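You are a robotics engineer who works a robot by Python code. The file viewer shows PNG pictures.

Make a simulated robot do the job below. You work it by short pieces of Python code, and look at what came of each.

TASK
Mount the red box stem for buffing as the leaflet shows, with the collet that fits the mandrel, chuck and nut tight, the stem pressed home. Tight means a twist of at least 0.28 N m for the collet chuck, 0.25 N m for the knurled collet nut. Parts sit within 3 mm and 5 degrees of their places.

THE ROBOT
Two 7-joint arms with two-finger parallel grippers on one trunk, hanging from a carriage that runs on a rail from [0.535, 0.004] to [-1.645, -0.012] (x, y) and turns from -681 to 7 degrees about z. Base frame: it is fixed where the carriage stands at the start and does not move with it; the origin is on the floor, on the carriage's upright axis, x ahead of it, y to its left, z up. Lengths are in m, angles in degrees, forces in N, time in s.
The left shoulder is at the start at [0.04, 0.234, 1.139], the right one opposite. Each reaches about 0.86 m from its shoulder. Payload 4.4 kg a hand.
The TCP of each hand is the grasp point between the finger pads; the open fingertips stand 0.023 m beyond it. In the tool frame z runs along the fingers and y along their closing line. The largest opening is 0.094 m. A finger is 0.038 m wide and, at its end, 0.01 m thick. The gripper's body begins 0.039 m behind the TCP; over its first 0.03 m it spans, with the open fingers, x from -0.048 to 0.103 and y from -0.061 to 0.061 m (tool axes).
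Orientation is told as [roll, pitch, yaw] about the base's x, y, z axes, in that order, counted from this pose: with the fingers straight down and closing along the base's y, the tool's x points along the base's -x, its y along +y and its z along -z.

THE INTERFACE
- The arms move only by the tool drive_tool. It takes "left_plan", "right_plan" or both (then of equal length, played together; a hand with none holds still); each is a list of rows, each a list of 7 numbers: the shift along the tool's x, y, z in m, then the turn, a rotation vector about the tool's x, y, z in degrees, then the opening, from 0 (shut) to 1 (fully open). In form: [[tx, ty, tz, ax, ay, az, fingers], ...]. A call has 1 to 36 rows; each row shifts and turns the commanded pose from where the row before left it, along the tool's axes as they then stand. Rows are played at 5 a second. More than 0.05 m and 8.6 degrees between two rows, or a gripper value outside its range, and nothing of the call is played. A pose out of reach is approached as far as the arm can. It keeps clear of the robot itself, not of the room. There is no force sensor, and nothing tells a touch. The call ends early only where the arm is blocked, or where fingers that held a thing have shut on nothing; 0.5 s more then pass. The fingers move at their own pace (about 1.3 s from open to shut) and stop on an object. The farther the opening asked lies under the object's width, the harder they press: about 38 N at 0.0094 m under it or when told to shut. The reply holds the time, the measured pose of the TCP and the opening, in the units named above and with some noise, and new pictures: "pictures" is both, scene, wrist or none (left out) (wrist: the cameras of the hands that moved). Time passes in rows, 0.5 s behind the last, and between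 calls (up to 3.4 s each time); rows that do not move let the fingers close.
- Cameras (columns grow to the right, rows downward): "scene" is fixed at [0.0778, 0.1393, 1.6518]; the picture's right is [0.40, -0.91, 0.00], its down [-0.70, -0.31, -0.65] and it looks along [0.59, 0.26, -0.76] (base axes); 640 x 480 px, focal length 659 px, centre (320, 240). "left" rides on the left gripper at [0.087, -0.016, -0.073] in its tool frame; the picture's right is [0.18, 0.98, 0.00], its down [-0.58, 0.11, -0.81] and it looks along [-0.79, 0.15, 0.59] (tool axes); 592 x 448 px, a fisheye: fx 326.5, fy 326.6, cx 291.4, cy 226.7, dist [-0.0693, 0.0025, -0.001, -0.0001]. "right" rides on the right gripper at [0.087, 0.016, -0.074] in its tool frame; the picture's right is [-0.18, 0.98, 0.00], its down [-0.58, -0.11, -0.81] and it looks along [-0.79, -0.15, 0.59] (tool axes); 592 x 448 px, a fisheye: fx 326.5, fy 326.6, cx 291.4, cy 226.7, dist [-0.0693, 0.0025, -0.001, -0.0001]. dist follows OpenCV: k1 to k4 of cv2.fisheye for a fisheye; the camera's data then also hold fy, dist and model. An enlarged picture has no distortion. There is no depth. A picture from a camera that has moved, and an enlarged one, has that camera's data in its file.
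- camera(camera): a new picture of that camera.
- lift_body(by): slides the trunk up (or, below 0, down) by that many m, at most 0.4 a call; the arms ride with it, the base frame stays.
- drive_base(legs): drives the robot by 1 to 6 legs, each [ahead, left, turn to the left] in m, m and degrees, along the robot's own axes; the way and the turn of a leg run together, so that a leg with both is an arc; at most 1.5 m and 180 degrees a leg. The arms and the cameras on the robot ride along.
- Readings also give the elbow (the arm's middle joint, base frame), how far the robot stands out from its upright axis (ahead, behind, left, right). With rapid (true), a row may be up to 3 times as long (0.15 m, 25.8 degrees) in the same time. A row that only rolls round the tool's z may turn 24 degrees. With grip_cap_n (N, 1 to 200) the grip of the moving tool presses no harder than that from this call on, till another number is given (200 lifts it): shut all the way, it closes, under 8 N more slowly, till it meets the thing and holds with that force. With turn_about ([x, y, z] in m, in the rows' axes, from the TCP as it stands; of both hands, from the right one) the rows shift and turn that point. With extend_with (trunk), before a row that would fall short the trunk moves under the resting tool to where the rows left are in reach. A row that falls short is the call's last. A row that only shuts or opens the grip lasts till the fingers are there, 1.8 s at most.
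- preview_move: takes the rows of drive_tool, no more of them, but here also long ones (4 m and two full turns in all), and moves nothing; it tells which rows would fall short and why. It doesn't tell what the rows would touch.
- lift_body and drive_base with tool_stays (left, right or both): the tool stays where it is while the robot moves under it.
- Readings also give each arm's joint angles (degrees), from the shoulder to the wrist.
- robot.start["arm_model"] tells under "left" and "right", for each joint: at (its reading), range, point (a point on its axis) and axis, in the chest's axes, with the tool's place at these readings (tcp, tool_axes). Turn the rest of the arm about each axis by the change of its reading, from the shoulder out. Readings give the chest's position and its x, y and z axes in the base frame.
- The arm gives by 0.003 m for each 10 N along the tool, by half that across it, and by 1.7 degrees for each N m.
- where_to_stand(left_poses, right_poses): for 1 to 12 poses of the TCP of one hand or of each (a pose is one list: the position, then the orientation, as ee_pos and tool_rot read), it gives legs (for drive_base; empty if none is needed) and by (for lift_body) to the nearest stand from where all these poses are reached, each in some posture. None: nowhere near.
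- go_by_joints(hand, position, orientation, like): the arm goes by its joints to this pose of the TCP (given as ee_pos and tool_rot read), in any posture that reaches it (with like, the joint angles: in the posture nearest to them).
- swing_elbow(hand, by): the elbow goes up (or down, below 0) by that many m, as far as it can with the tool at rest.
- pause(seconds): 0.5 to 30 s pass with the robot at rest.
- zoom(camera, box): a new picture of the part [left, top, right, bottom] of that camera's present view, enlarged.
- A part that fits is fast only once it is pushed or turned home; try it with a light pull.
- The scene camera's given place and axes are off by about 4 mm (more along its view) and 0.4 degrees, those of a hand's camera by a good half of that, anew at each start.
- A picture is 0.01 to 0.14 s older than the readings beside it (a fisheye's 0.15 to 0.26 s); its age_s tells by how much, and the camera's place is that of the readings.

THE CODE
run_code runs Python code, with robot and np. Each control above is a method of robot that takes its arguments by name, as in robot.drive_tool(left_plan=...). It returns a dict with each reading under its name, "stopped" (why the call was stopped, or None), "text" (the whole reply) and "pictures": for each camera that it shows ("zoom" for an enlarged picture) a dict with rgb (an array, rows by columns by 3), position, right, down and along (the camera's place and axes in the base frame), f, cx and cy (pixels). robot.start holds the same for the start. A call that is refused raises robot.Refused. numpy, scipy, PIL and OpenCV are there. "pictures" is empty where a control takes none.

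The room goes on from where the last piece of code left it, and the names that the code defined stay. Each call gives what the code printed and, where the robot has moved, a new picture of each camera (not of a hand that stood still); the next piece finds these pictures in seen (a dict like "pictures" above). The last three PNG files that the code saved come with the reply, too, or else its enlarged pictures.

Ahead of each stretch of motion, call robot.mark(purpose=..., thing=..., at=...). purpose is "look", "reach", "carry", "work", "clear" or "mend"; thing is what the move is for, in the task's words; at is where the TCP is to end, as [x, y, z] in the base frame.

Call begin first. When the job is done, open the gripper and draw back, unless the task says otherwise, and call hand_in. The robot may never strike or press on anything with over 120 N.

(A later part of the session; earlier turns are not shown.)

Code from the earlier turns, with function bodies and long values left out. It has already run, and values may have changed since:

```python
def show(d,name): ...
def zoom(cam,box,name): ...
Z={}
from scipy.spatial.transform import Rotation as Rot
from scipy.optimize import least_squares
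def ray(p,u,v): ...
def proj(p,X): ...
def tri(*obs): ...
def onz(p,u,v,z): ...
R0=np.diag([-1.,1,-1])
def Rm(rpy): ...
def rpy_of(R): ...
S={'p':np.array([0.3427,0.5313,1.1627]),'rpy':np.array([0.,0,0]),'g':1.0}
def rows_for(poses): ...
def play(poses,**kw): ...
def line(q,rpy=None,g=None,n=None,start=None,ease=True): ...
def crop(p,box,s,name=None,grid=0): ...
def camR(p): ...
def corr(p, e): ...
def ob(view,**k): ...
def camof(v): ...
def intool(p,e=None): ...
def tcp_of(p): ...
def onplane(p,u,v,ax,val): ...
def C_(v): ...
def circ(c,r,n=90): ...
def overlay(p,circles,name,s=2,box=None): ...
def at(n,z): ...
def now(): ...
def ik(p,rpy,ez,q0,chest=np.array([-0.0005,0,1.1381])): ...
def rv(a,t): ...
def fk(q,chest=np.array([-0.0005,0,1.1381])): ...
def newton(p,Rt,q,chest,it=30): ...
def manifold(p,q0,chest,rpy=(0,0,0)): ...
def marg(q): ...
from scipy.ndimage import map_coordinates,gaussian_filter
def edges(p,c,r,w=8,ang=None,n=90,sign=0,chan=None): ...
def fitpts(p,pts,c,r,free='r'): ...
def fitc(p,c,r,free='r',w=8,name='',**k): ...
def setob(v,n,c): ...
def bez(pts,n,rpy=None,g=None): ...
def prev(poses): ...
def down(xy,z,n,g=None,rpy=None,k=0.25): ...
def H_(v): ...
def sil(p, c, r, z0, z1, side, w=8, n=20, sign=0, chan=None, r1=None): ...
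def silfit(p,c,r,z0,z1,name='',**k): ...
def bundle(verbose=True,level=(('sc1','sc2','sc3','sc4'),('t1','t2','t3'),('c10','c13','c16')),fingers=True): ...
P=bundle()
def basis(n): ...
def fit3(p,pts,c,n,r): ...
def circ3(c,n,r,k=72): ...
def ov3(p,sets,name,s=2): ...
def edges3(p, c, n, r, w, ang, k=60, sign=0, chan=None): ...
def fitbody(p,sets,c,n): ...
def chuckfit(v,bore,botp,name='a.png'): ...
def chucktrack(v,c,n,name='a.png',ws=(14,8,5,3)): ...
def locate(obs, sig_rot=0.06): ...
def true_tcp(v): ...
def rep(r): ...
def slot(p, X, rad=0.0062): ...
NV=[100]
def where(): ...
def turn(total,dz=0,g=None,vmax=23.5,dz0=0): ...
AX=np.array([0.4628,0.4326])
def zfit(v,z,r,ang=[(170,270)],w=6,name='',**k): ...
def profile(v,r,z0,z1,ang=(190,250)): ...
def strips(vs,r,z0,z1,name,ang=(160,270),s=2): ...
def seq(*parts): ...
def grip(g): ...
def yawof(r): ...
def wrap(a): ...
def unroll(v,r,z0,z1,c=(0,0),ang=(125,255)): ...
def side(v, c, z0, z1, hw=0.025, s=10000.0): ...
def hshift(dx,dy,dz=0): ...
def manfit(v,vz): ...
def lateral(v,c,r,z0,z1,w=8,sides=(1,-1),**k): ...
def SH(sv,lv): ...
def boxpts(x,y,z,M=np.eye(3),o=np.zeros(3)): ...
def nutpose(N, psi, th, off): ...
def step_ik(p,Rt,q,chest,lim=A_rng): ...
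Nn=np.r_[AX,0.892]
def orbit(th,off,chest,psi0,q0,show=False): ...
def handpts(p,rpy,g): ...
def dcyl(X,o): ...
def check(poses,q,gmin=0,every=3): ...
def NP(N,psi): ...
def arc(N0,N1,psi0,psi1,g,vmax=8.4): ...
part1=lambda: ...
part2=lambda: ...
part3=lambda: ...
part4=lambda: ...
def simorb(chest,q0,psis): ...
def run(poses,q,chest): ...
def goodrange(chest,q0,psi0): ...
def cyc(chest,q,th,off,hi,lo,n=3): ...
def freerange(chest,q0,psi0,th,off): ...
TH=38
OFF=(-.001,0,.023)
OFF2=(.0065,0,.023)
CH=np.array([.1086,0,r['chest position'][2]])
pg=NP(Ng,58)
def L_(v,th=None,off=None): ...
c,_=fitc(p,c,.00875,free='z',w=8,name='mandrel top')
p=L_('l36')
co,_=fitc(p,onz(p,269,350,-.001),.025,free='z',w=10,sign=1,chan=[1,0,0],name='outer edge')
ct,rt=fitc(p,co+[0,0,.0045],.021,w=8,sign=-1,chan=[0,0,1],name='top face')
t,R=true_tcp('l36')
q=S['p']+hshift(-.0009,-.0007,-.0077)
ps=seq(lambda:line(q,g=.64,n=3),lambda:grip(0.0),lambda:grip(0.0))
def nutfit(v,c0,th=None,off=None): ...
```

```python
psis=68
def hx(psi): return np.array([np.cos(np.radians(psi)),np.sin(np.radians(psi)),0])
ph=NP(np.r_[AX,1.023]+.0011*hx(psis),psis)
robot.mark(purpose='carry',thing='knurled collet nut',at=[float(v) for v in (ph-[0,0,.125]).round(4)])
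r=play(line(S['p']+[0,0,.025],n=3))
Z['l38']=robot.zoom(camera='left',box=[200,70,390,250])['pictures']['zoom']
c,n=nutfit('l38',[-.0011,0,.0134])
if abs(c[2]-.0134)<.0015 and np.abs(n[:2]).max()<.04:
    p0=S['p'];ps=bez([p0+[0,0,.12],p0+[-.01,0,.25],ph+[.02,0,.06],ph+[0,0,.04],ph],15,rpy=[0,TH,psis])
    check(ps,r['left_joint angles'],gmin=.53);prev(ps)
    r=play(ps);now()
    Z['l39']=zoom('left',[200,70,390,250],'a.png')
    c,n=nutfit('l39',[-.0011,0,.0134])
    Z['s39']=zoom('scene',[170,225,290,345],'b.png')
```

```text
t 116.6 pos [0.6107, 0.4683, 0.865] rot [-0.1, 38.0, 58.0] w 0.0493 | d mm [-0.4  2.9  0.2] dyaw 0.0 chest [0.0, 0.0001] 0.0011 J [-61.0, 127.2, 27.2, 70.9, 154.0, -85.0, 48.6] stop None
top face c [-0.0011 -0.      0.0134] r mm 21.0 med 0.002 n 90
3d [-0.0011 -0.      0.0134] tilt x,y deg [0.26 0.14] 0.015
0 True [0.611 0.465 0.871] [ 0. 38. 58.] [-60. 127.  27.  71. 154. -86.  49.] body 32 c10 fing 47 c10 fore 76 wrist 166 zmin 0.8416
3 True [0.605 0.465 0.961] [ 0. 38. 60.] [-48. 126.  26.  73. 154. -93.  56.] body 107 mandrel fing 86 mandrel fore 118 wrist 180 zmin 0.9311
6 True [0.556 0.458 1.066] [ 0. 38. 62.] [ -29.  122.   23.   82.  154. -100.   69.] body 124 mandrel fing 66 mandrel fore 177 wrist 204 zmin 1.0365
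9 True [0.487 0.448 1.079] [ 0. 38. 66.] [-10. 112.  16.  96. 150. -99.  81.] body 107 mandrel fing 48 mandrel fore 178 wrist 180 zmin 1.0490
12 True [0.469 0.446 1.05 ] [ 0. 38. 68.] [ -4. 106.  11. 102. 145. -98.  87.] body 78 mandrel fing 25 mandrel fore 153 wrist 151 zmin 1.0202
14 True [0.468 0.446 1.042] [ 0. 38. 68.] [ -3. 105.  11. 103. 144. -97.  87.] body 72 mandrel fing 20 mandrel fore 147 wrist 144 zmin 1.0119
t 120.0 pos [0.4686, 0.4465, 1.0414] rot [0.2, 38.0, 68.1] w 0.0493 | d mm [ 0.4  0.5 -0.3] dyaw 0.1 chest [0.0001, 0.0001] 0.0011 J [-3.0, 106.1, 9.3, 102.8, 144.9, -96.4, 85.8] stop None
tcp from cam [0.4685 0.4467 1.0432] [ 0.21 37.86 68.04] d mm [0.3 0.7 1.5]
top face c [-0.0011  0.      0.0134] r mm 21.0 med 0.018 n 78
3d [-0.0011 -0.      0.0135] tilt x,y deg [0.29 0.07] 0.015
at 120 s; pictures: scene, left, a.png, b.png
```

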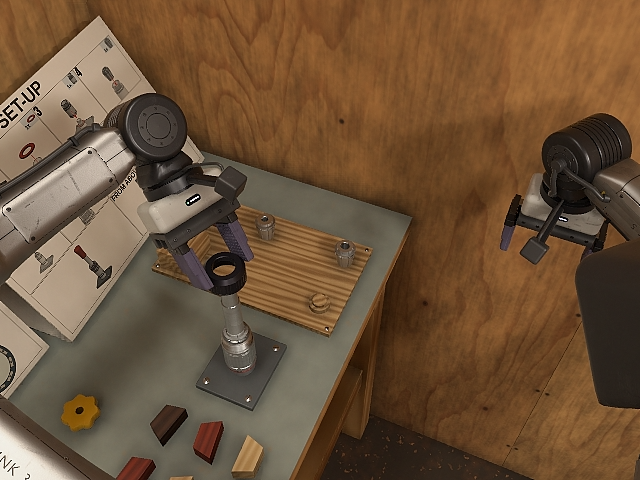

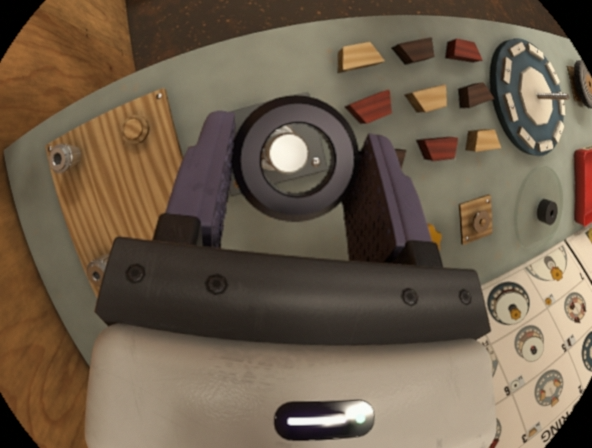

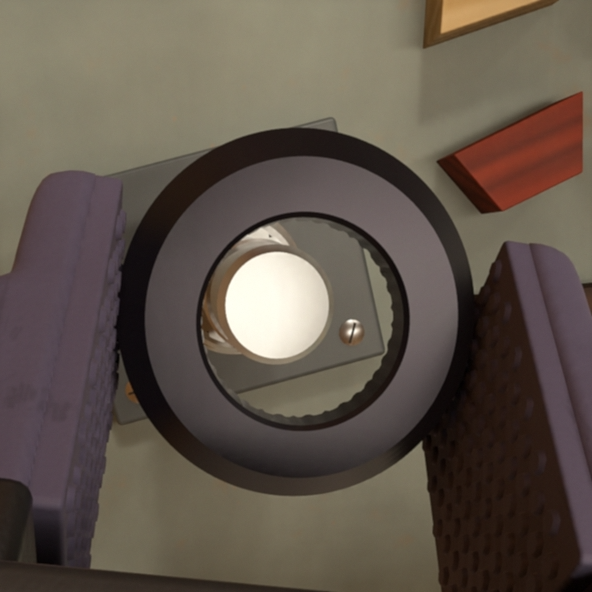

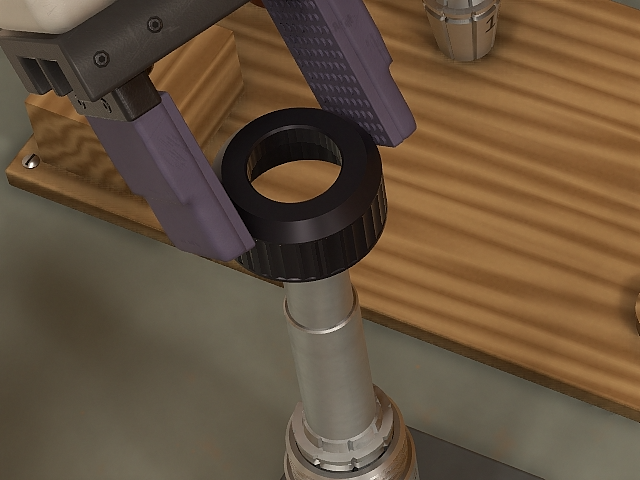

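```python
p=L_('l39');cm,_=fitc(p,onz(p,277,305,-.02),.0088,free='z',w=6,sign=-1,chan=[1,1,1],name='mandrel top');fitc(p,onz(p,277,305,-.020),.0088,w=6,sign=-1,chan=[1,1,1],name='at z')
t,R=true_tcp('l39');print('nut world',(t+R@np.array(OFF)-.0011*hx(68)).round(4))
fitc(C_('s39'),np.r_[AX,1.0365],.021,w=5,name='scene nut top');lateral('s39',np.r_[AX,0],.025,1.016,1.03,sides=(-1,))
ps=line(S['p']-[0,0,.120],n=12);q=check(ps,r['left_joint angles'],gmin=.53)
o=simorb(CH,q,np.arange(68,-111,-4));Q=np.array([k[1] for k in o]);print(Q[::5].round(0),o[-1][0])
q3,_=run([(*nutpose(Nn,psi,33,OFF2),0) for psi in np.arange(-110,141,5)],Q[-1],CH);print(cyc(CH,q3,33,OFF2,140,-110,4))
```

```text
mandrel top c [-0.0017 -0.0002 -0.0198] r mm 8.8 med 0.0 n 90
at z c [-0.0017 -0.0002 -0.02  ] r mm 8.81 med 0.0 n 90
nut world [0.463  0.4333 1.0244]
scene nut top c [0.4636 0.4341 1.0365] r mm 21.03 med 0.077 n 90
s39 1.016 1.03 edges mm [[23.35, 0.36]] centre 23.35 dia 0.0
0 True [0.468 0.446 1.04 ] [ 0. 38. 68.] [ -3. 106.   9. 103. 145. -96.  86.] body 70 mandrel fing 19 mandrel fore 146 wrist 143 zmin 1.0099
3 True [0.468 0.446 1.012] [ 0. 38. 68.] [ -3. 103.   7. 105. 142. -94.  85.] body 53 mandrel fing 13 mandrel fore 124 wrist 121 zmin 0.9819
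6 True [0.468 0.446 0.966] [ 0. 38. 68.] [ -5. 100.   5. 106. 137. -91.  84.] body 12 mandrel fing 13 mandrel fore 91 wrist 85 zmin 0.9364
9 True [0.468 0.446 0.93 ] [ 0. 38. 68.] [ -8.  98.   4. 107. 134. -88.  82.] body 7 mandrel fing 13 mandrel fore 71 wrist 58 zmin 0.9000
11 True [0.468 0.446 0.922] [ 0. 38. 68.] [ -9.  98.   4. 107. 134. -87.  82.] body 7 mandrel fing 13 mandrel fore 67 wrist 52 zmin 0.8919
[[-11.  98.   4. 107. 133. -86.  81.]
 [-28. 108.  14. 104. 137. -89.  61.]
 [-36. 115.  19. 103. 134. -93.  45.]
 [-40. 119.  22. 105. 128. -97.  31.]
 [-42. 123.  24. 109. 120. -98.  19.]
 [-42. 124.  25. 115. 111. -99.   7.]
 [-41. 125.  26. 121. 101. -98.  -4.]
 [-38. 124.  25. 129.  90. -97. -15.]
 [-34. 120.  22. 136.  78. -95. -29.]] -108
['ok J6 -96/-85 m2 r2.4', 'ok J6 -97/-86 m2 r2.2', 'ok J6 -96/-85 m2 r2.3', 'ok J6 -97/-86 m2 r2.1', 'ok J6 -96/-85 m2 r2.2', 'ok J6 -97/-86 m2 r2.0', 'ok J6 -96/-85 m2 r2.4']
at 120 s; pictures: none, as the robot has not moved
```

```python
q=S['p']+hshift(-.0007,-.0002,-.116)
ps=down(q[:2],q[2],13,k=.16);prev(ps)
r=play(ps);now()
Z['l40']=zoom('left',[150,40,440,260],'a.png')
Z['s40']=zoom('scene',[175,280,285,380],'b.png')
Z['s40_h']=zoom('scene',[130,220,310,400],'c.png')
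```

```text
t 123.1 pos [0.4667, 0.4451, 0.9262] rot [0.2, 38.0, 68.1] w 0.0493 | d mm [-1.4 -0.2  0.5] dyaw 0.1 chest [0.0, 0.0] 0.0011 J [-9.5, 98.8, 4.0, 106.8, 134.6, -86.9, 81.5] stop None
tcp from cam [0.4689 0.4458 0.9267] [ 0.16 37.99 68.  ] d mm [0.7 0.5 1. ]
at 123 s; pictures: scene, left, a.png, b.png, c.png
```

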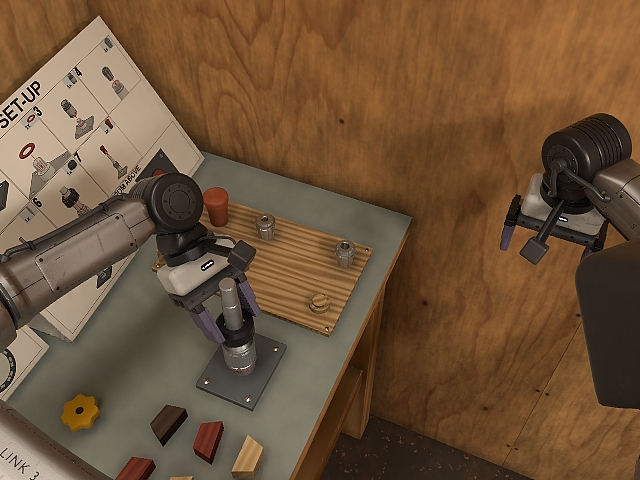

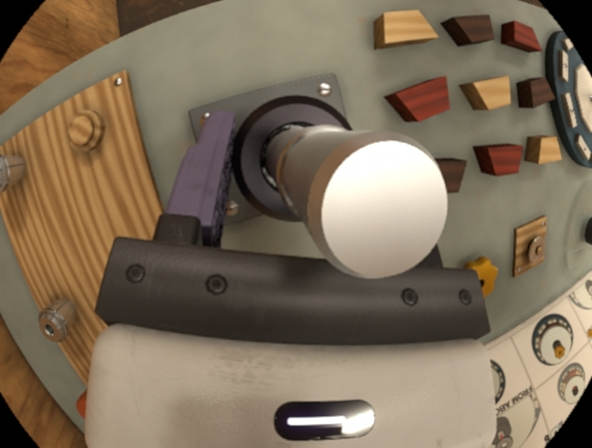

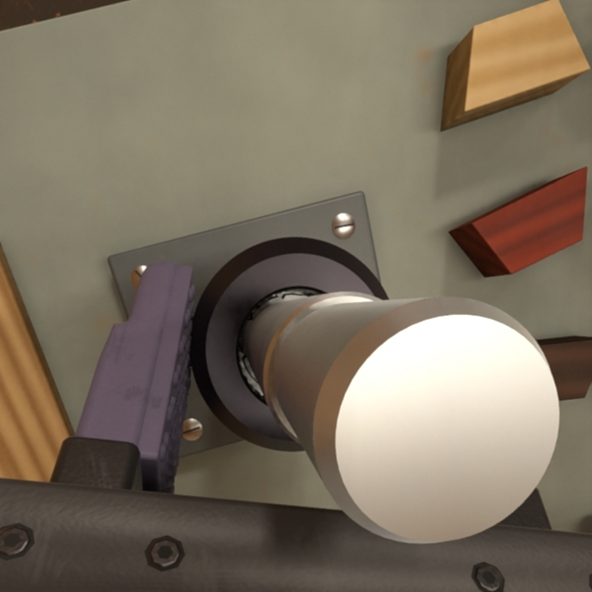

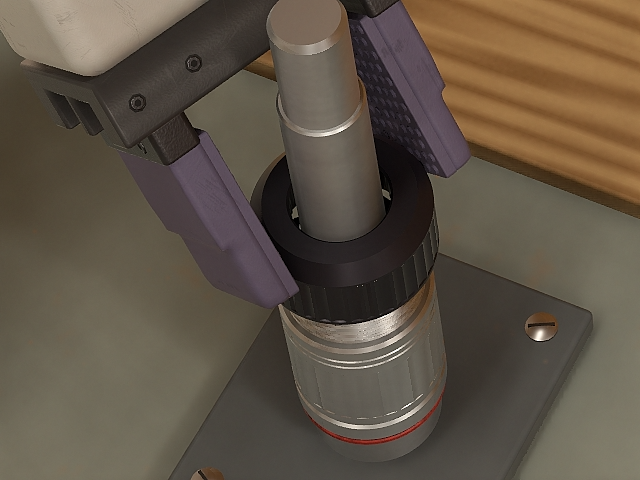

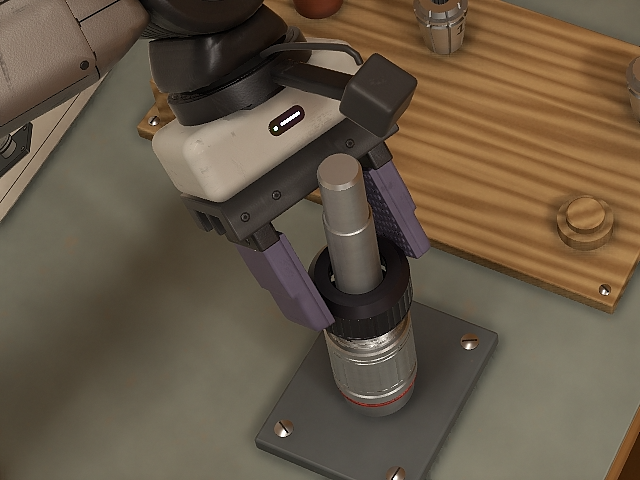

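```python
def mtop(th=None,off=None,zguess=None,name='a.png'):
    NV[0]+=1;v='l%d'%NV[0];Z[v]=robot.camera(camera='left')['pictures']['left'];p=L_(v,th,off)
    t,R=true_tcp(v);zg=1.0035-(t+R@np.array(OFF if off is None else off))[2] if zguess is None else zguess
    g=gaussian_filter(p['rgb'].astype(float).sum(2),1);best=None
    a=np.linspace(0,2*np.pi,60);D=np.stack([np.cos(a),np.sin(a),0*a],1)
    for dz in np.arange(-.003,.0031,.00075):
        for x in np.arange(-.003,.0031,.00025):
            for y in np.arange(-.003,.0031,.00025):
                c=np.array([x,y,zg+dz]);u=proj(p,np.r_[c+.0085*D,c+.0091*D]);w=map_coordinates(g,[u[:,1],u[:,0]],order=1,mode='nearest');s=np.sqrt(np.abs(w[:60]-w[60:])).sum()
                if best is None or s>best[0]: best=(s,c)
    c,_=fitc(p,best[1],.0088,free='z',w=3,name='mandrel top in hand');return c,v
cm,v=mtop()
p=L_('l40')
ct,_=fitc(p,[-.0011,0,.0134],.021,free='z',w=5,sign=-1,chan=[0,0,1],ang=[(150,350)],name='nut top')
fitc(p,[-.0011,0,-.001],.0115,free='',w=6,ang=[(200,320)],name='mandrel foot')
q=S['p']+[0,0,-.011]
r=play(down(q[:2],q[2],5));now()
cm,v=mtop()
Z['l41']=zoom('left',[150,40,440,260],'a.png')
Z['s41']=zoom('scene',[175,280,285,380],'b.png')
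ct,_=fitc(L_('l41'),[-.0011,0,.0134],.021,free='z',w=5,sign=-1,chan=[0,0,1],ang=[(150,350)],name='nut top')
```

```text
mandrel top in hand c [-0.0011  0.0003  0.0957] r mm 8.8 med 0.004 n 90
nut top c [-0.0011 -0.0001  0.0134] r mm 21.0 med 0.01 n 50
mandrel foot c [-0.0011  0.     -0.001 ] r mm 11.5 med 0.214 n 30
t 124.3 pos [0.4677, 0.4462, 0.9186] rot [0.0, 38.3, 67.8] w 0.0493 | d mm [-0.4  0.9  3.9] dyaw -0.2 chest [0.0, -0.0005] 0.0012 J [-10.6, 98.5, 4.1, 106.8, 134.4, -86.2, 80.9] stop None
tcp from cam [0.4685 0.4451 0.9189] [-1.000e-02  3.820e+01  6.787e+01] d mm [ 0.3 -0.2  4.2]
mandrel top in hand c [-0.001  -0.0002  0.1027] r mm 8.8 med 0.001 n 90
nut top c [-0.0011 -0.      0.0133] r mm 21.0 med 0.005 n 50
at 124 s; pictures: scene, left, a.png, b.png
```

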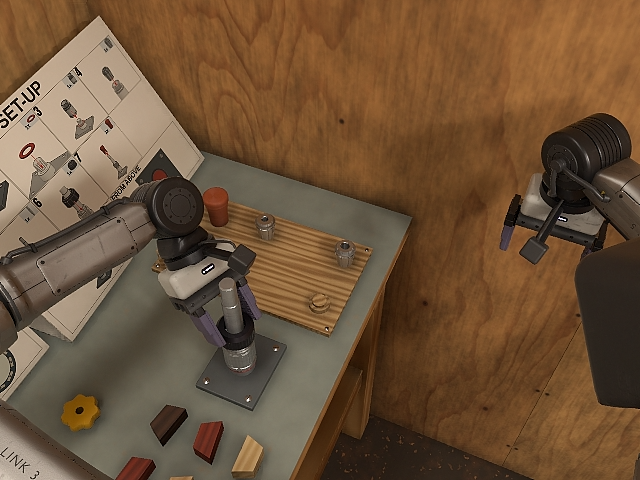

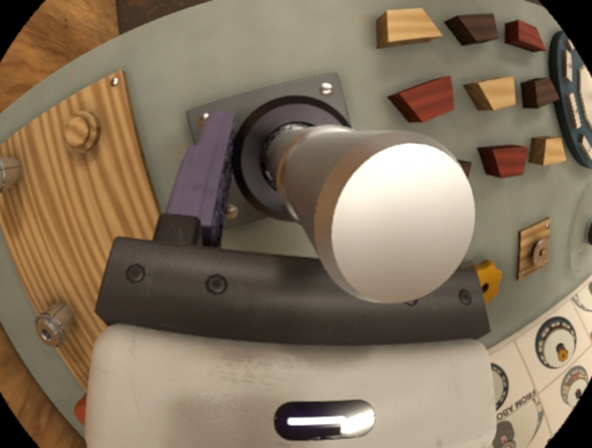

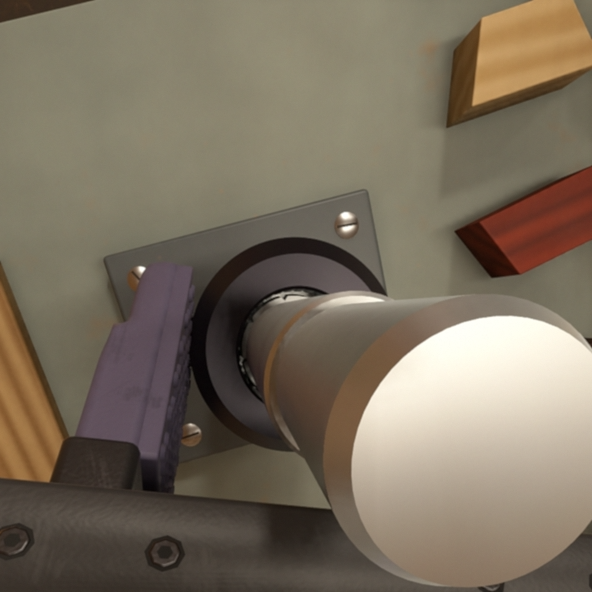

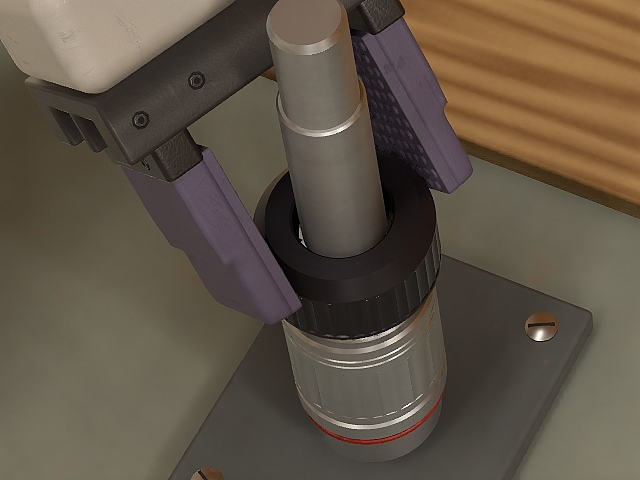

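```python
def orb(C0,C1,psi0,psi1,g,th0,th1,off0,off1,vmax=8.45):
    a=np.hypot(psi1-psi0,th1-th0);n=2
    while True:
        w=np.ones(n)
        if n>2: w[0]=w[-1]=.4
        if n>5: w[1]=w[-2]=.8
        if (a*w/w.sum()).max()<=vmax:break
        n+=1
    C0,C1,off0,off1=map(np.array,(C0,C1,off0,off1))
    return [(*nutpose(C0+(C1-C0)*k,psi0+(psi1-psi0)*k,th0+(th1-th0)*k,off0+(off1-off0)*k),g) for k in np.cumsum(w)/w.sum()]
offn=np.array(OFF)+Rm([0,TH,0]).T@np.array([-.0011,0,0])
C0=S['p']+Rm(S['rpy'])@offn;print(C0)
zfit('s41',.9141,.0143,ang=[(170,270)],w=5,name='nut hole');zfit('s41',.8905,.025,ang=[(205,270)],w=6,name='nut bottom',sign=1,chan=[1,1,1])
ps=orb(C0,C0+[0,0,.0004],68,-108,0.0,TH,TH,offn,offn);prev(ps)
check(ps,r['left_joint angles'],gmin=.53,every=4)
robot.mark(purpose='work',thing='knurled collet nut',at=[float(v) for v in ps[-1][0].round(4)])
r=play(ps);now()
cm,v=mtop()
Z['l42']=zoom('left',[150,40,440,260],'a.png')
Z['s42']=zoom('scene',[175,280,285,380],'b.png')
ct,_=fitc(L_('l42'),[-.0011,0,.0134],.021,free='z',w=5,sign=-1,chan=[0,0,1],ang=[(150,350)],name='nut top')
```

```text
[0.46272321 0.43187605 0.896     ]
nut hole s41 z 0.91367 med 0.084 33
nut bottom s41 z 0.88876 med 0.023 21
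0 True [0.469 0.445 0.915] [ 0. 38. 65.] [-15. 100.   7. 106. 135. -86.  77.] body 6 mandrel fing 10 chuck fore 63 wrist 48 zmin 0.8849
4 True [0.475 0.44  0.915] [ 0. 38. 33.] [-34. 113.  18. 103. 136. -93.  49.] body 6 mandrel fing 10 chuck fore 51 wrist 52 zmin 0.8850
8 True [0.477 0.432 0.915] [ 0. 38.  1.] [-40. 121.  23. 106. 126. -98.  26.] body 7 mandrel fing 10 chuck fore 39 wrist 57 zmin 0.8851
12 True [0.475 0.424 0.915] [  0.  38. -32.] [-41. 124.  26. 115. 111. -99.   7.] body 7 mandrel fing 10 chuck fore 37 wrist 60 zmin 0.8851
16 True [0.469 0.419 0.915] [  0.  38. -65.] [-39. 124.  26. 126.  94. -98. -12.] body 7 mandrel fing 10 chuck fore 42 wrist 60 zmin 0.8852
20 True [0.461 0.418 0.915] [  0.  38. -98.] [-32. 118.  22. 139.  74. -95. -33.] body 8 mandrel fing 11 chuck fore 53 wrist 56 zmin 0.8853
22 True [0.458 0.418 0.915] [   0.   38. -108.] [-29. 115.  20. 142.  68. -94. -42.] body 8 mandrel fing 10 chuck fore 57 wrist 54 zmin 0.8853
t 129.4 pos [0.4574, 0.4211, 0.9181] rot [-0.1, 38.4, -107.7] w 0.0493 | d mm [-0.9  3.   3. ] dyaw 0.3 chest [0.0, -0.0007] 0.0012 J [-28.2, 116.4, 18.6, 141.5, 68.9, -92.7, -41.3] stop None
tcp from cam [0.4565 0.421  0.9178] [  -0.19   38.29 -107.75] d mm [-1.8  2.9  2.7]
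mandrel top in hand c [-2.800e-03 -1.000e-04  1.037e-01] r mm 8.8 med 0.037 n 90
nut top c [-0.0013 -0.0001  0.0136] r mm 21.0 med 0.001 n 50
at 129 s; pictures: scene, left, a.png, b.png
```

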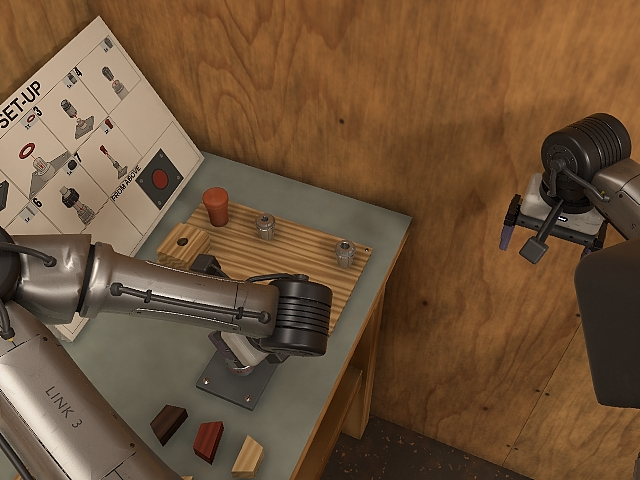

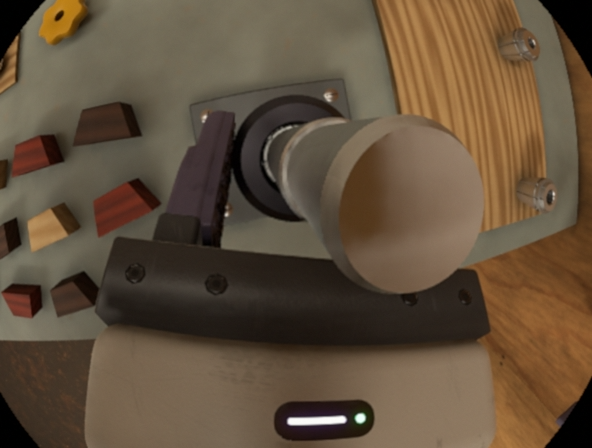

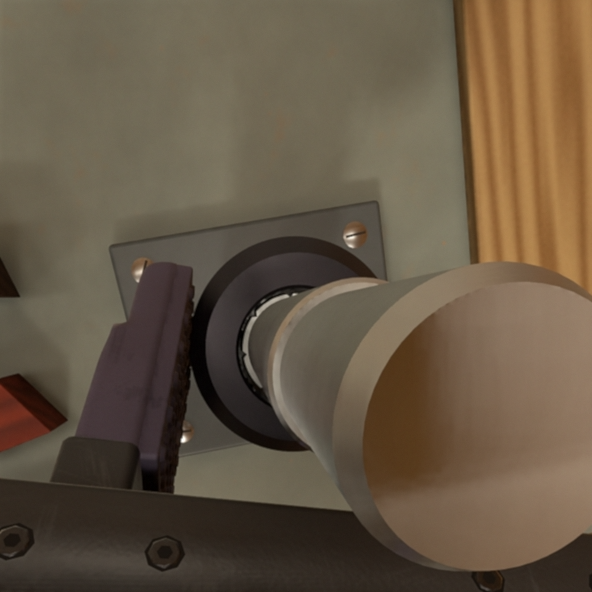

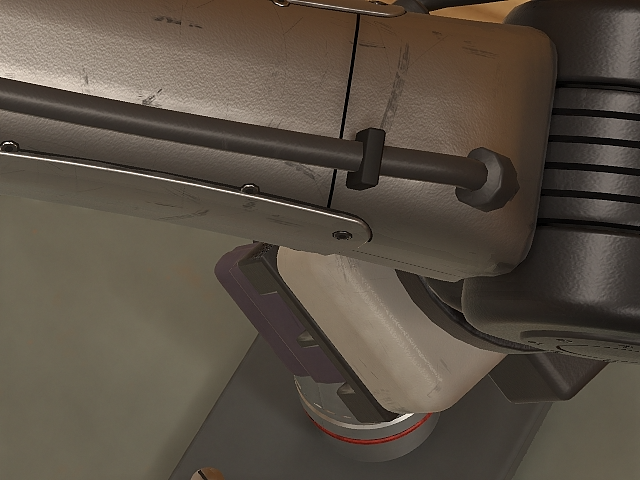

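```python
qn=np.array(r['left_joint angles']);Nn=np.r_[AX,.895]
for th,off in [(34,(.0065,0,.023)),(38,(.001,0,.023))]:
  for de in (0,.02,.035,.05):
    p_,R_,pts,_=fk(qn,CH);q0,e,el=ik(p_,rpy_of(R_),pts[3][2]+de,qn,CH)
    for hi in (100,145):
        ks=np.linspace(0,1,60);q3,ok=run([(*nutpose(Nn,-108+(hi+108)*k,38+(th-38)*k,np.array(OFF)*(1-k)+k*np.array(off)),0) for k in ks],q0,CH)
        print(th,de,hi,q0.round(0),ok,q3.round(0),cyc(CH,q3,th,off,hi,-108,5)[::4])
```

```text
34 0 100 [-28. 116.  19. 142.  69. -93. -41.] True [-15.  70.  32. 116. 109. -96. 123.] ['ok J6 -97/-85 m2 r2.8', 'ok J6 -115/-94 m0 r3.1', 'ok J6 -114/-79 m0 r1.0']
34 0 145 [-28. 116.  19. 142.  69. -93. -41.] True [-22.  60.  45. 132.  87. -89. 169.] ['ok J6 -96/-86 m2 r2.0', 'ok J6 -96/-86 m2 r2.3', 'ok J6 -96/-86 m2 r2.3']
34 0.02 100 [-26. 120.  15. 141.  70. -89. -40.] True [ 11. 114. -30. 116. 143. -55.  94.] ['ok J6 -94/-55 m2 r1.2', 'ok J6 -97/-85 m2 r2.8', 'ok J6 -115/-94 m0 r3.1']
34 0.02 145 [-26. 120.  15. 141.  70. -89. -40.] True [  8. 131. -41. 132. 151. -16. 123.] ['ok J6 -95/-15 m2 r1.3', 'ok J6 -115/-66 m0 r1.3', 'ok J6 -115/-66 m0 r1.3']
34 0.035 100 [-25. 123.  12. 141.  70. -86. -39.] True [  6. 117. -29. 116. 148. -53.  90.] ['ok J6 -92/-52 m2 r0.9', 'ok J6 -96/-56 m2 r1.9', 'ok J6 -97/-85 m2 r2.6']
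34 0.035 145 [-25. 123.  12. 141.  70. -86. -39.] True [  6. 132. -40. 132. 158. -15. 116.] ['ok J6 -92/-14 m2 r0.9', 'ok J6 -96/-16 m2 r3.3', 'ok J6 -96/-86 m2 r2.3']
34 0.05 100 [-24. 126.  10. 141.  71. -83. -38.] True [  3. 121. -29. 116. 153. -51.  85.] ['ok J6 -90/-50 m2 r0.8', 'ok J6 -93/-53 m2 r0.9', 'ok J6 -96/-57 m2 r2.8']
34 0.05 145 [-24. 126.  10. 141.  71. -83. -38.] True [  5. 133. -40. 132. 164. -14. 111.] ['ok J6 -90/-14 m0 r0.9', 'ok J6 -94/-15 m2 r1.2', 'ok J6 -96/-86 m2 r2.3']
38 0 100 [-28. 116.  19. 142.  69. -93. -41.] True [ 16. 111. -33. 116. 144. -58.  94.] ['ok J6 -115/-57 m0 r3.3', 'ok J6 -114/-79 m0 r1.0', 'ok J6 -114/-80 m0 r1.0']
38 0 145 [-28. 116.  19. 142.  69. -93. -41.] True [ 13. 128. -43. 132. 150. -15. 122.] ['ok J6 -115/-15 m0 r2.7', 'ok J6 -114/-66 m0 r1.3', 'ok J6 -114/-66 m0 r1.3']
38 0.02 100 [-26. 120.  15. 141.  70. -89. -40.] True [ 11. 114. -31. 116. 148. -55.  90.] ['ok J6 -97/-55 m2 r1.3', 'ok J6 -115/-93 m0 r3.0', 'ok J6 -114/-79 m0 r1.0']
38 0.02 145 [-26. 120.  15. 141.  70. -89. -40.] True [ 11. 129. -43. 132. 157. -14. 116.] ['ok J6 -98/-14 m2 r1.5', 'ok J6 -114/-66 m0 r1.3', 'ok J6 -114/-66 m0 r1.3']
38 0.035 100 [-25. 123.  12. 141.  70. -86. -39.] True [  7. 117. -30. 116. 153. -53.  86.] ['ok J6 -95/-53 m2 r0.9', 'ok J6 -99/-56 m2 r2.4', 'ok J6 -115/-94 m0 r2.8']
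38 0.035 145 [-25. 123.  12. 141.  70. -86. -39.] True [  9. 130. -42. 132. 164. -14. 109.] ['ok J6 -95/-13 m0 r0.9', 'ok J6 -115/-15 m0 r2.7', 'ok J6 -114/-66 m0 r1.3']
38 0.05 100 [-24. 126.  10. 141.  71. -83. -38.] True [  3. 120. -30. 116. 157. -52.  81.] ['ok J6 -93/-51 m2 r0.8', 'ok J6 -96/-54 m2 r1.0', 'ok J6 -115/-57 m0 r3.1']
38 0.05 145 [-24. 126.  10. 141.  71. -83. -38.] True [  9. 130. -42. 132. 164. -14. 109.] ['ok J6 -95/-13 m0 r0.9', 'ok J6 -115/-15 m0 r2.7', 'ok J6 -114/-66 m0 r1.3']
at 129 s; pictures: none, as the robot has not moved
```

```python
TH2=34;OFF2=np.array([.0065,0,.023])
def simposes(poses,q,start=None):
    q=np.array(q,float);Q=[q];ok=True;p0,r0=(S['p'],S['rpy']) if start is None else start
    for p,rpy,g in poses:
        for k in (.5,1):
            q,o=step_ik(p0+(p-p0)*k,Rm(r0+(rpy-r0)*k),q,CH);ok&=o;Q.append(q)
        p0,r0=p,rpy
    return np.array(Q),ok
for de in (.06,.1):
  for hi in (125,140,150):
    p_,R_,pts,_=fk(qn,CH);q,e,el=ik(p_,rpy_of(R_),pts[3][2]+de,qn,CH);s='%s ez %.2f'%(q.round(0),el[2])
    for k in range(6):
        a=orb(Nn,Nn,-108,hi,1,TH2 if k else TH,TH2,OFF2 if k else OFF,OFF2);b=orb(Nn,Nn,hi,-108,1,TH2,TH2,OFF2,OFF2)
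        Q,ok=simposes(a+b,q,start=a[0][:2]);q=Q[-1];s+=' | %s J2min %d step %.1f'%(ok,Q[:,1].min(),np.abs(np.diff(Q[2:],axis=0)).max())
    print(de,hi,s)
```

```text
0.06 125 [-23. 128.   8. 141.  71. -81. -37.] ez 1.24 | True J2min 117 step 3.2 | True J2min 115 step 3.2 | True J2min 112 step 3.3 | True J2min 107 step 3.9 | True J2min 101 step 5.8 | True J2min 68 step 10.0
0.06 140 [-23. 128.   8. 141.  71. -81. -37.] ez 1.24 | True J2min 115 step 3.5 | True J2min 111 step 3.6 | True J2min 106 step 4.3 | True J2min 98 step 7.9 | True J2min 59 step 10.9 | True J2min 59 step 11.3
0.06 150 [-23. 128.   8. 141.  71. -81. -37.] ez 1.24 | True J2min 112 step 3.6 | True J2min 108 step 3.9 | True J2min 100 step 6.2 | True J2min 68 step 11.2 | True J2min 68 step 35.9 | True J2min 68 step 35.9
0.1 125 [-22. 136.   2. 141.  72. -71. -34.] ez 1.28 | True J2min 118 step 3.3 | True J2min 115 step 3.2 | True J2min 112 step 3.3 | True J2min 108 step 3.8 | True J2min 103 step 5.3 | True J2min 93 step 13.3
0.1 140 [-22. 136.   2. 141.  72. -71. -34.] ez 1.28 | True J2min 115 step 3.5 | True J2min 111 step 3.6 | True J2min 106 step 4.3 | True J2min 98 step 7.9 | True J2min 59 step 10.9 | True J2min 59 step 11.3
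0.1 150 [-22. 136.   2. 141.  72. -71. -34.] ez 1.28 | True J2min 112 step 3.6 | True J2min 108 step 3.9 | True J2min 100 step 6.2 | True J2min 68 step 11.2 | True J2min 68 step 35.9 | True J2min 68 step 35.9
at 129 s; pictures: none, as the robot has not moved
```

```python
robot.mark(purpose='work',thing='knurled collet nut',at=[0.448,0.444,0.912])
r=play(seq(lambda:[(S['p']+[-.0012,.0026,.0024],S['rpy'],0.0)],lambda:grip(.72)));t,R=now()
r=robot.swing_elbow(hand='left',by=0.06);rep(r);t,R=now();print(r['left_elbow'])
cm,v=mtop()
Z['l43']=zoom('left',[150,40,440,260],'a.png')
ct,_=fitc(L_('l43'),[cm[0]+.001,cm[1],.0134],.021,free='z',w=8,sign=-1,chan=[0,0,1],ang=[(150,350)],name='nut top')
```

```text
t 130.3 pos [0.4569, 0.4221, 0.9177] rot [-0.1, 38.4, -107.7] w 0.0676 | d mm [-0.2  1.4  0.2] dyaw 0.3 chest [-0.0001, 0.0002] 0.0012 J [-28.0, 115.2, 18.9, 141.6, 68.6, -93.6, -42.1] stop None
tcp from cam [0.4567 0.4205 0.9182] [  -0.15   38.25 -107.79] d mm [-0.4 -0.2  0.6]
t 131.2 pos [0.457, 0.4222, 0.9176] rot [0.0, 38.4, -107.7] w 0.0676 | d mm [-0.1  1.5  0.1] dyaw 0.3 chest [-0.0001, 0.0] 0.0011 J [-23.0, 125.9, 8.5, 141.6, 70.5, -82.1, -37.7] stop None
tcp from cam [0.4568 0.4207 0.9181] [-6.0000e-02  3.8290e+01 -1.0774e+02] d mm [-0.2 -0.   0.5]
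[0.2628, 0.537, 1.2339]
mandrel top in hand c [-0.0011  0.0013  0.1042] r mm 8.8 med 0.025 n 90
nut top c [-0.0002  0.0013  0.0141] r mm 21.0 med 0.009 n 50
at 131 s; pictures: scene, left, a.png
```

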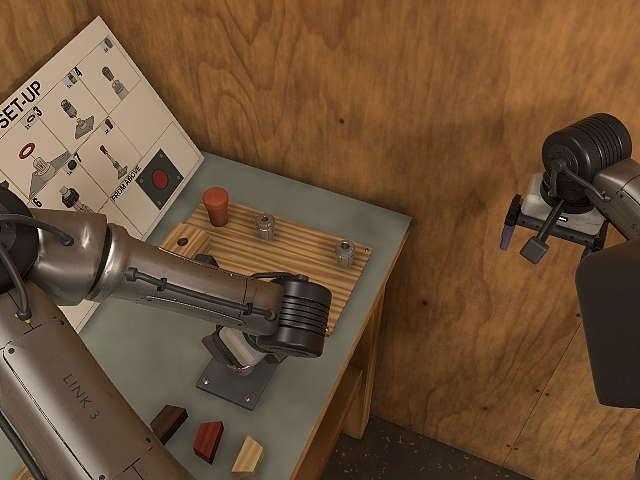

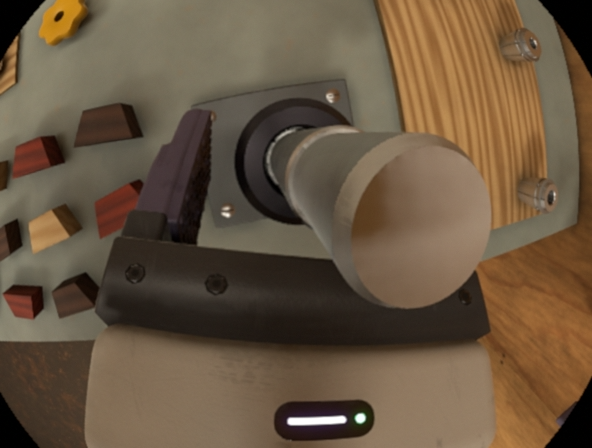

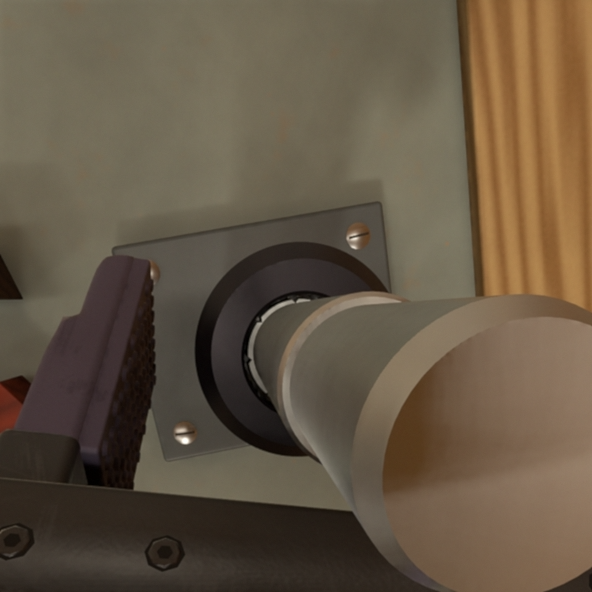

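```python
S['p']=np.array([.4569,.4212,.9178]);S['rpy']=np.array([-.05,38.35,-107.75])
offm=np.array(OFF)+Rm([0,TH,0]).T@np.array([-.0002,.0013,0]);Cm=S['p']+Rm(S['rpy'])@offm;print('nut axis by this view',Cm)
Cs=S['p']+Rm(S['rpy'])@np.array(OFF)
CC=np.array([.4627,.4333,Cs[2]+.0141-.0165])
ps=orb(Cs,CC,-107.75,142,.72,38.35,TH2,OFF,OFF2);prev(ps)
Q,ok=simposes(ps,r['left_joint angles']);print(len(ps),ok,Q[:,1].min(),Q[-1].round(0));check(ps,r['left_joint angles'],every=8)
r=play(ps);now()
Z['l44']=zoom('left',[150,40,440,260],'a.png')
Z['s44']=zoom('scene',[175,280,285,380],'b.png')
p=L_('l44',TH2,OFF2)
ct,_=fitc(p,[0,0,.0165],.021,free='z',w=10,sign=-1,chan=[0,0,1],ang=[(150,330)],name='nut top')
overlay(p,[(ct,.021),(ct-[0,0,.0045],.02485)],'c.png')
```

```text
nut axis by this view [0.46229161 0.43384539 0.89914247]
32 True 117.16262603488273 [  6. 133. -40. 131. 164. -17. 108.]
0 True [0.458 0.421 0.918] [   0.   38. -104.] [-24. 126.   9. 141.  72. -83. -36.] body 5 mandrel fing 16 chuck fore 62 wrist 55 zmin 0.8879
8 True [0.473 0.424 0.916] [  0.  37. -40.] [-36. 131.  16. 118. 111. -91.  -1.] body 5 mandrel fing 17 chuck fore 46 wrist 58 zmin 0.8864
16 True [0.476 0.44  0.915] [ 0. 36. 25.] [-31. 123.   8. 104. 139. -87.  36.] body 6 mandrel fing 16 chuck fore 52 wrist 53 zmin 0.8849
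24 True [0.462 0.451 0.913] [ 0. 35. 91.] [ -0. 119. -25. 113. 152. -58.  79.] body 8 mandrel fing 17 chuck fore 63 wrist 46 zmin 0.8835
31 True [0.448 0.445 0.912] [  0.  34. 142.] [  6. 133. -40. 131. 164. -17. 108.] body 8 mandrel fing 17 chuck fore 62 wrist 45 zmin 0.8825
t 138.0 pos [0.4487, 0.4449, 0.9116] rot [0.4, 34.2, 142.1] w 0.0676 | d mm [ 0.4  0.4 -0.6] dyaw 0.1 chest [0.0, 0.0] 0.0011 J [13.1, 126.5, -41.2, 130.6, 140.8, -21.5, 129.8] stop None
tcp from cam [0.4489 0.4456 0.9125] [  0.42  34.24 142.05] d mm [0.6 1.1 0.3]
nut top c [-0.0004  0.0014  0.016 ] r mm 21.0 med 0.004 n 39
at 138 s; pictures: scene, left, a.png, b.png, c.png
```

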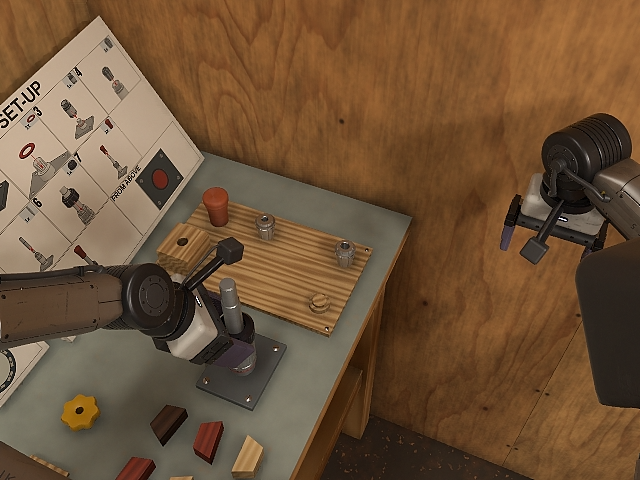

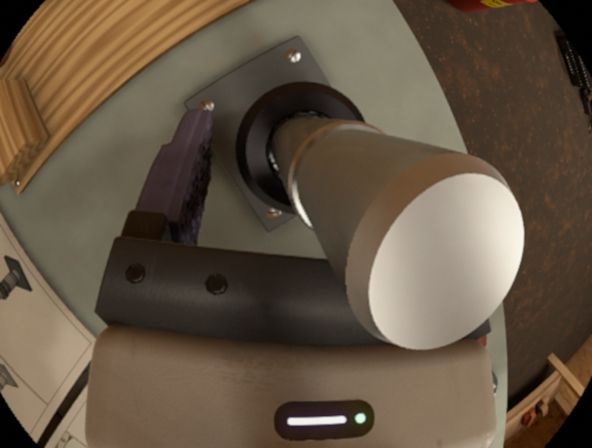

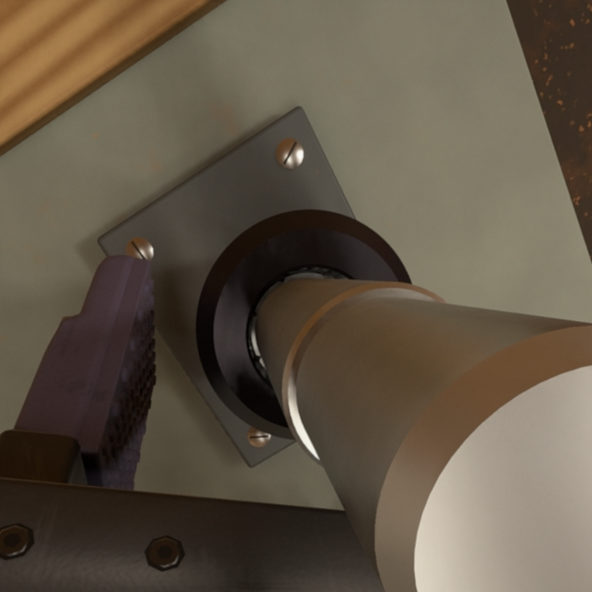

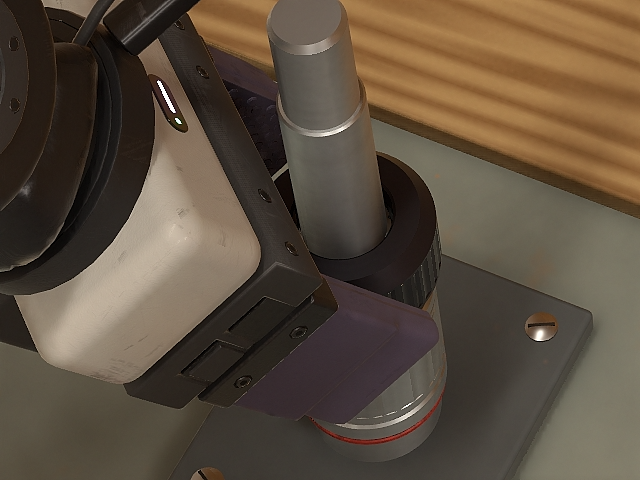

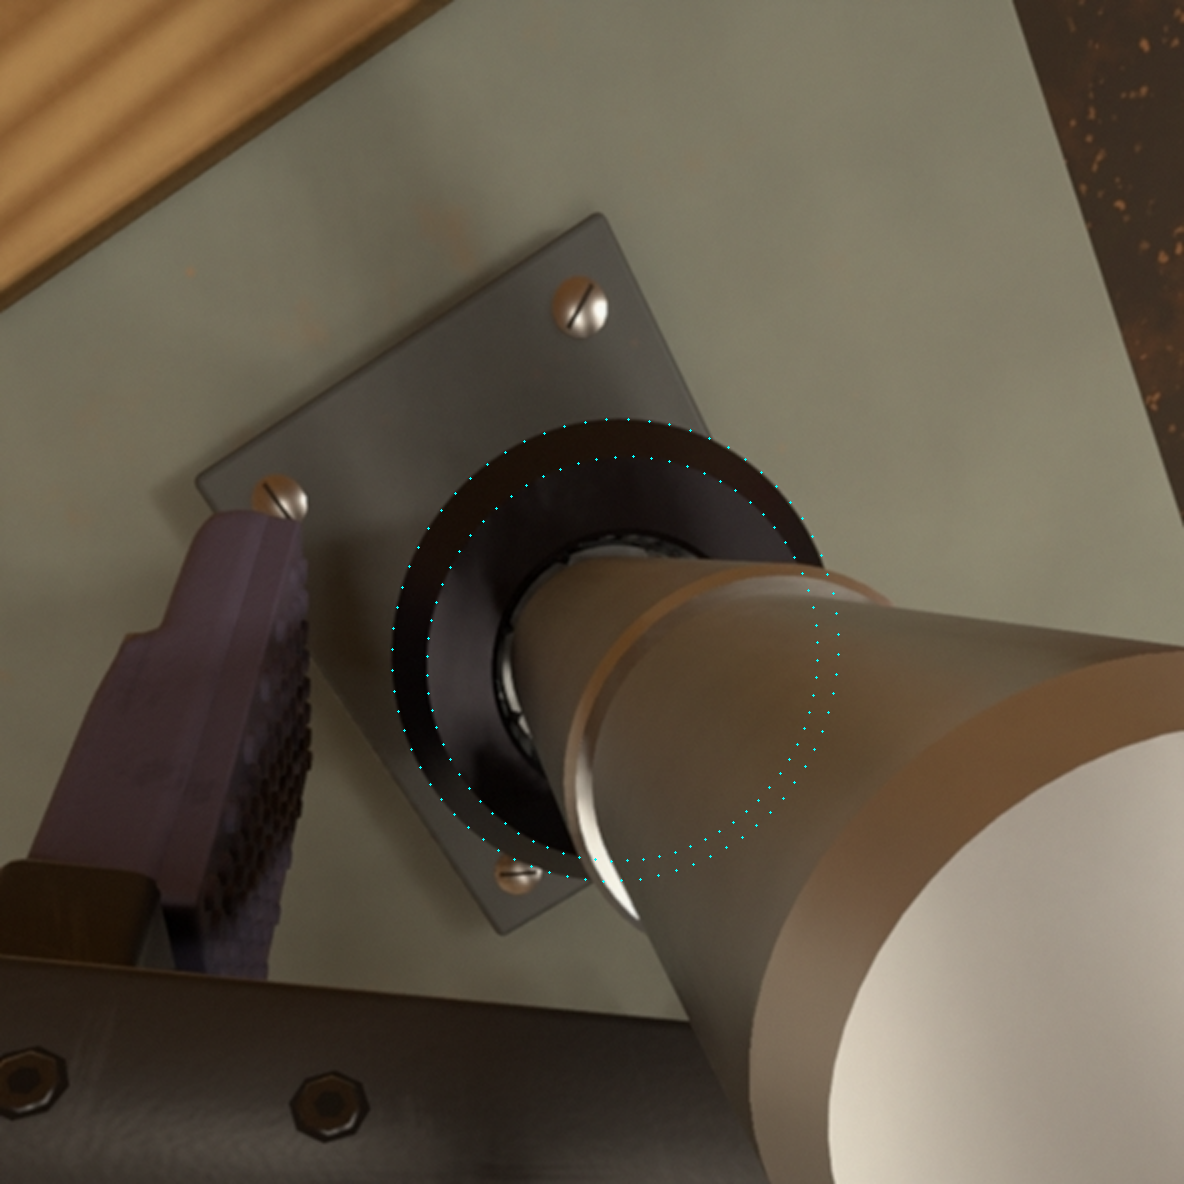

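```python
qn=np.array(r['left_joint angles']);print(r['left_elbow'])
b=orb(CC,CC,142,-110,0,TH2,TH2,OFF2,OFF2)
for de in (0,.01,.02,.03,.035):
    p_,R_,pts,_=fk(qn,CH);q,e,el=ik(p_,rpy_of(R_),pts[3][2]+de,qn,CH)
    Q,ok=simposes(b,q);print(de,q.round(0),ok,'J2min',Q[:,1].min().round(),'J5max',Q[:,4].max().round(),'J6min',Q[:,5].min().round(),'step',np.abs(np.diff(Q[1:],axis=0)).max().round(1),'end',Q[-1].round(0),'min elbow z',min(fk(k,CH)[2][3][2] for k in Q).round(2))
```

```text
[0.1242, 0.5494, 1.2484]
0 [ 13. 126. -41. 131. 141. -22. 130.] True J2min 69.0 J5max 141.0 J6min -115.0 step 9.6 end [ 120.   80. -121.  141.   66. -107.  -52.] min elbow z 0.96
0.01 [ 11. 128. -41. 131. 147. -20. 124.] True J2min 100.0 J5max 147.0 J6min -96.0 step 7.1 end [-26. 113.  18. 142.  70. -91. -46.] min elbow z 1.1
0.02 [  8. 130. -40. 131. 154. -19. 117.] True J2min 107.0 J5max 154.0 J6min -94.0 step 4.1 end [-24. 116.  15. 142.  70. -88. -45.] min elbow z 1.14
0.03 [  6. 132. -40. 131. 163. -18. 109.] True J2min 114.0 J5max 163.0 J6min -91.0 step 3.5 end [-22. 120.  11. 142.  71. -84. -43.] min elbow z 1.18
0.035 [  5. 133. -40. 131. 168. -17. 104.] True J2min 115.0 J5max 168.0 J6min -90.0 step 3.4 end [-22. 120.  10. 142.  71. -83. -43.] min elbow z 1.18
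at 138 s; pictures: none, as the robot has not moved
```

```python
cm,v=mtop(TH2,OFF2,zguess=.106)
print('axis tilt by nut+mandrel (deg, x,y)',np.degrees((cm-ct)[:2]/(cm-ct)[2]).round(2))
def platefit(v,obs,th,off,cn,zn,psi):
    p=L_(v,th,off)
    def f(x):
        R=Rot.from_euler('zyx',[-psi+x[3],x[4],x[5]],degrees=True).as_matrix()
        W=lambda X:R@(np.array(X)-np.r_[AX,zn])+x[:3]
        return np.concatenate([proj(p,W(P[n]))[0]-uv for n,uv in obs]+[(x[:3]-cn)/[.0001,.0001,.0005]])
    s=least_squares(f,np.r_[cn,0,0,0],x_scale=[.001]*3+[.1]*3);print(v,'dyaw',-s.x[3].round(2),'axis tilt x,y',s.x[4].round(2),-s.x[5].round(2),s.fun.round(1))
platefit('l44',[('sc2',(290,153.5)),('sc1',(140,250)),('sc4',(259,437))],TH2,OFF2,ct,.9130,142)
platefit('l43',[('sc4',(358,236)),('sc2',(185,433))][:0]+[('sc1',(358,236)),('sc3',(185,433))],TH,OFF,np.array([-.0002,.0013,.0141]),.9130,-108)
platefit('l41',[('sc3',(346,224.5)),('sc1',(190,434.5))],TH,OFF,np.array([-.0011,0,.0133]),.9137,68)
```

```text
mandrel top in hand c [-0.0009  0.0014  0.106 ] r mm 8.8 med 0.003 n 90
axis tilt by nut+mandrel (deg, x,y) [-0.28  0.03]
l44 dyaw -0.5 axis tilt x,y -0.26 0.29 [ 0.4 -0.2  0.1  1.2 -0.8 -1.  -0.1  0.   0.3]
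l43 dyaw 0.28 axis tilt x,y -0.28 -0.22 [-0.1  0.1  0.1 -0.1  0.  -0.   0.1]
l41 dyaw -0.3 axis tilt x,y -0.26 0.12 [-0.  0.  0. -0.  0. -0.  0.]
at 138 s; pictures: none, as the robot has not moved
```

```python
CC=CC+hshift(-.0003,.0014);PIT=.0015/360
def stroke(psi0,psi1):
    global CC
    C1=CC+[0,0,PIT*(psi1-psi0)];ps=orb(CC,C1,psi0,psi1,0.0,TH2,TH2,OFF2,OFF2);CC=C1;return ps
p0,r0=nutpose(CC,142,TH2,OFF2)
ps=[(p0,r0,.64),(p0,r0,0.0)]+stroke(142,92);prev(ps)
Q,ok=simposes(ps,r['left_joint angles']);print('model',Q[-1].round(0))
robot.mark(purpose='work',thing='knurled collet nut',at=[float(v) for v in nutpose(CC,-110,TH2,OFF2)[0].round(4)])
r=play(ps)
qn=np.array(r['left_joint angles']);b=orb(CC,CC,92,-110,0,TH2,TH2,OFF2,OFF2)
for de in (0,.02,.04,.06,.08):
    p_,R_,pts,_=fk(qn,CH);q=qn
    for k in np.linspace(0,1,6): q,e,el=ik(p_,rpy_of(R_),pts[3][2]+de*k,q,CH)
    Q,ok=simposes(b,q);print(de,q.round(0),ok,'J2min',Q[:,1].min().round(),'J5max',Q[:,4].max().round(),'J6min',Q[:,5].min().round(),'step',np.abs(np.diff(Q[1:],axis=0)).max().round(1),'end',Q[-1].round(0))
```

```text
model [ 16. 106. -29. 114. 136. -66.  95.]
t 140.9 pos [0.4621, 0.4516, 0.9126] rot [0.2, 34.2, 92.3] w 0.0496 | d mm [0.7 1.3 0.6] dyaw 0.3 chest [-0.0002, 0.0] 0.0012 J [16.7, 105.7, -28.8, 113.7, 135.1, -66.6, 95.9] stop None
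0 [ 17. 106. -29. 114. 135. -67.  96.] True J2min 69.0 J5max 135.0 J6min -115.0 step 9.6 end [ 119.   79. -120.  142.   66. -107.  -52.]
0.02 [ 11. 109. -26. 114. 139. -64.  93.] True J2min 99.0 J5max 139.0 J6min -96.0 step 7.5 end [-27. 113.  19. 142.  70. -91. -46.]
0.04 [  7. 112. -25. 114. 142. -61.  89.] True J2min 106.0 J5max 142.0 J6min -94.0 step 4.4 end [-25. 115.  16. 142.  70. -88. -45.]
0.06 [  3. 116. -24. 114. 147. -59.  85.] True J2min 111.0 J5max 147.0 J6min -92.0 step 3.3 end [-23. 118.  13. 142.  71. -85. -44.]
0.08 [ -1. 119. -24. 114. 152. -56.  80.] True J2min 116.0 J5max 152.0 J6min -90.0 step 3.0 end [-22. 121.  10. 142.  71. -82. -42.]
at 141 s; pictures: scene, left
```

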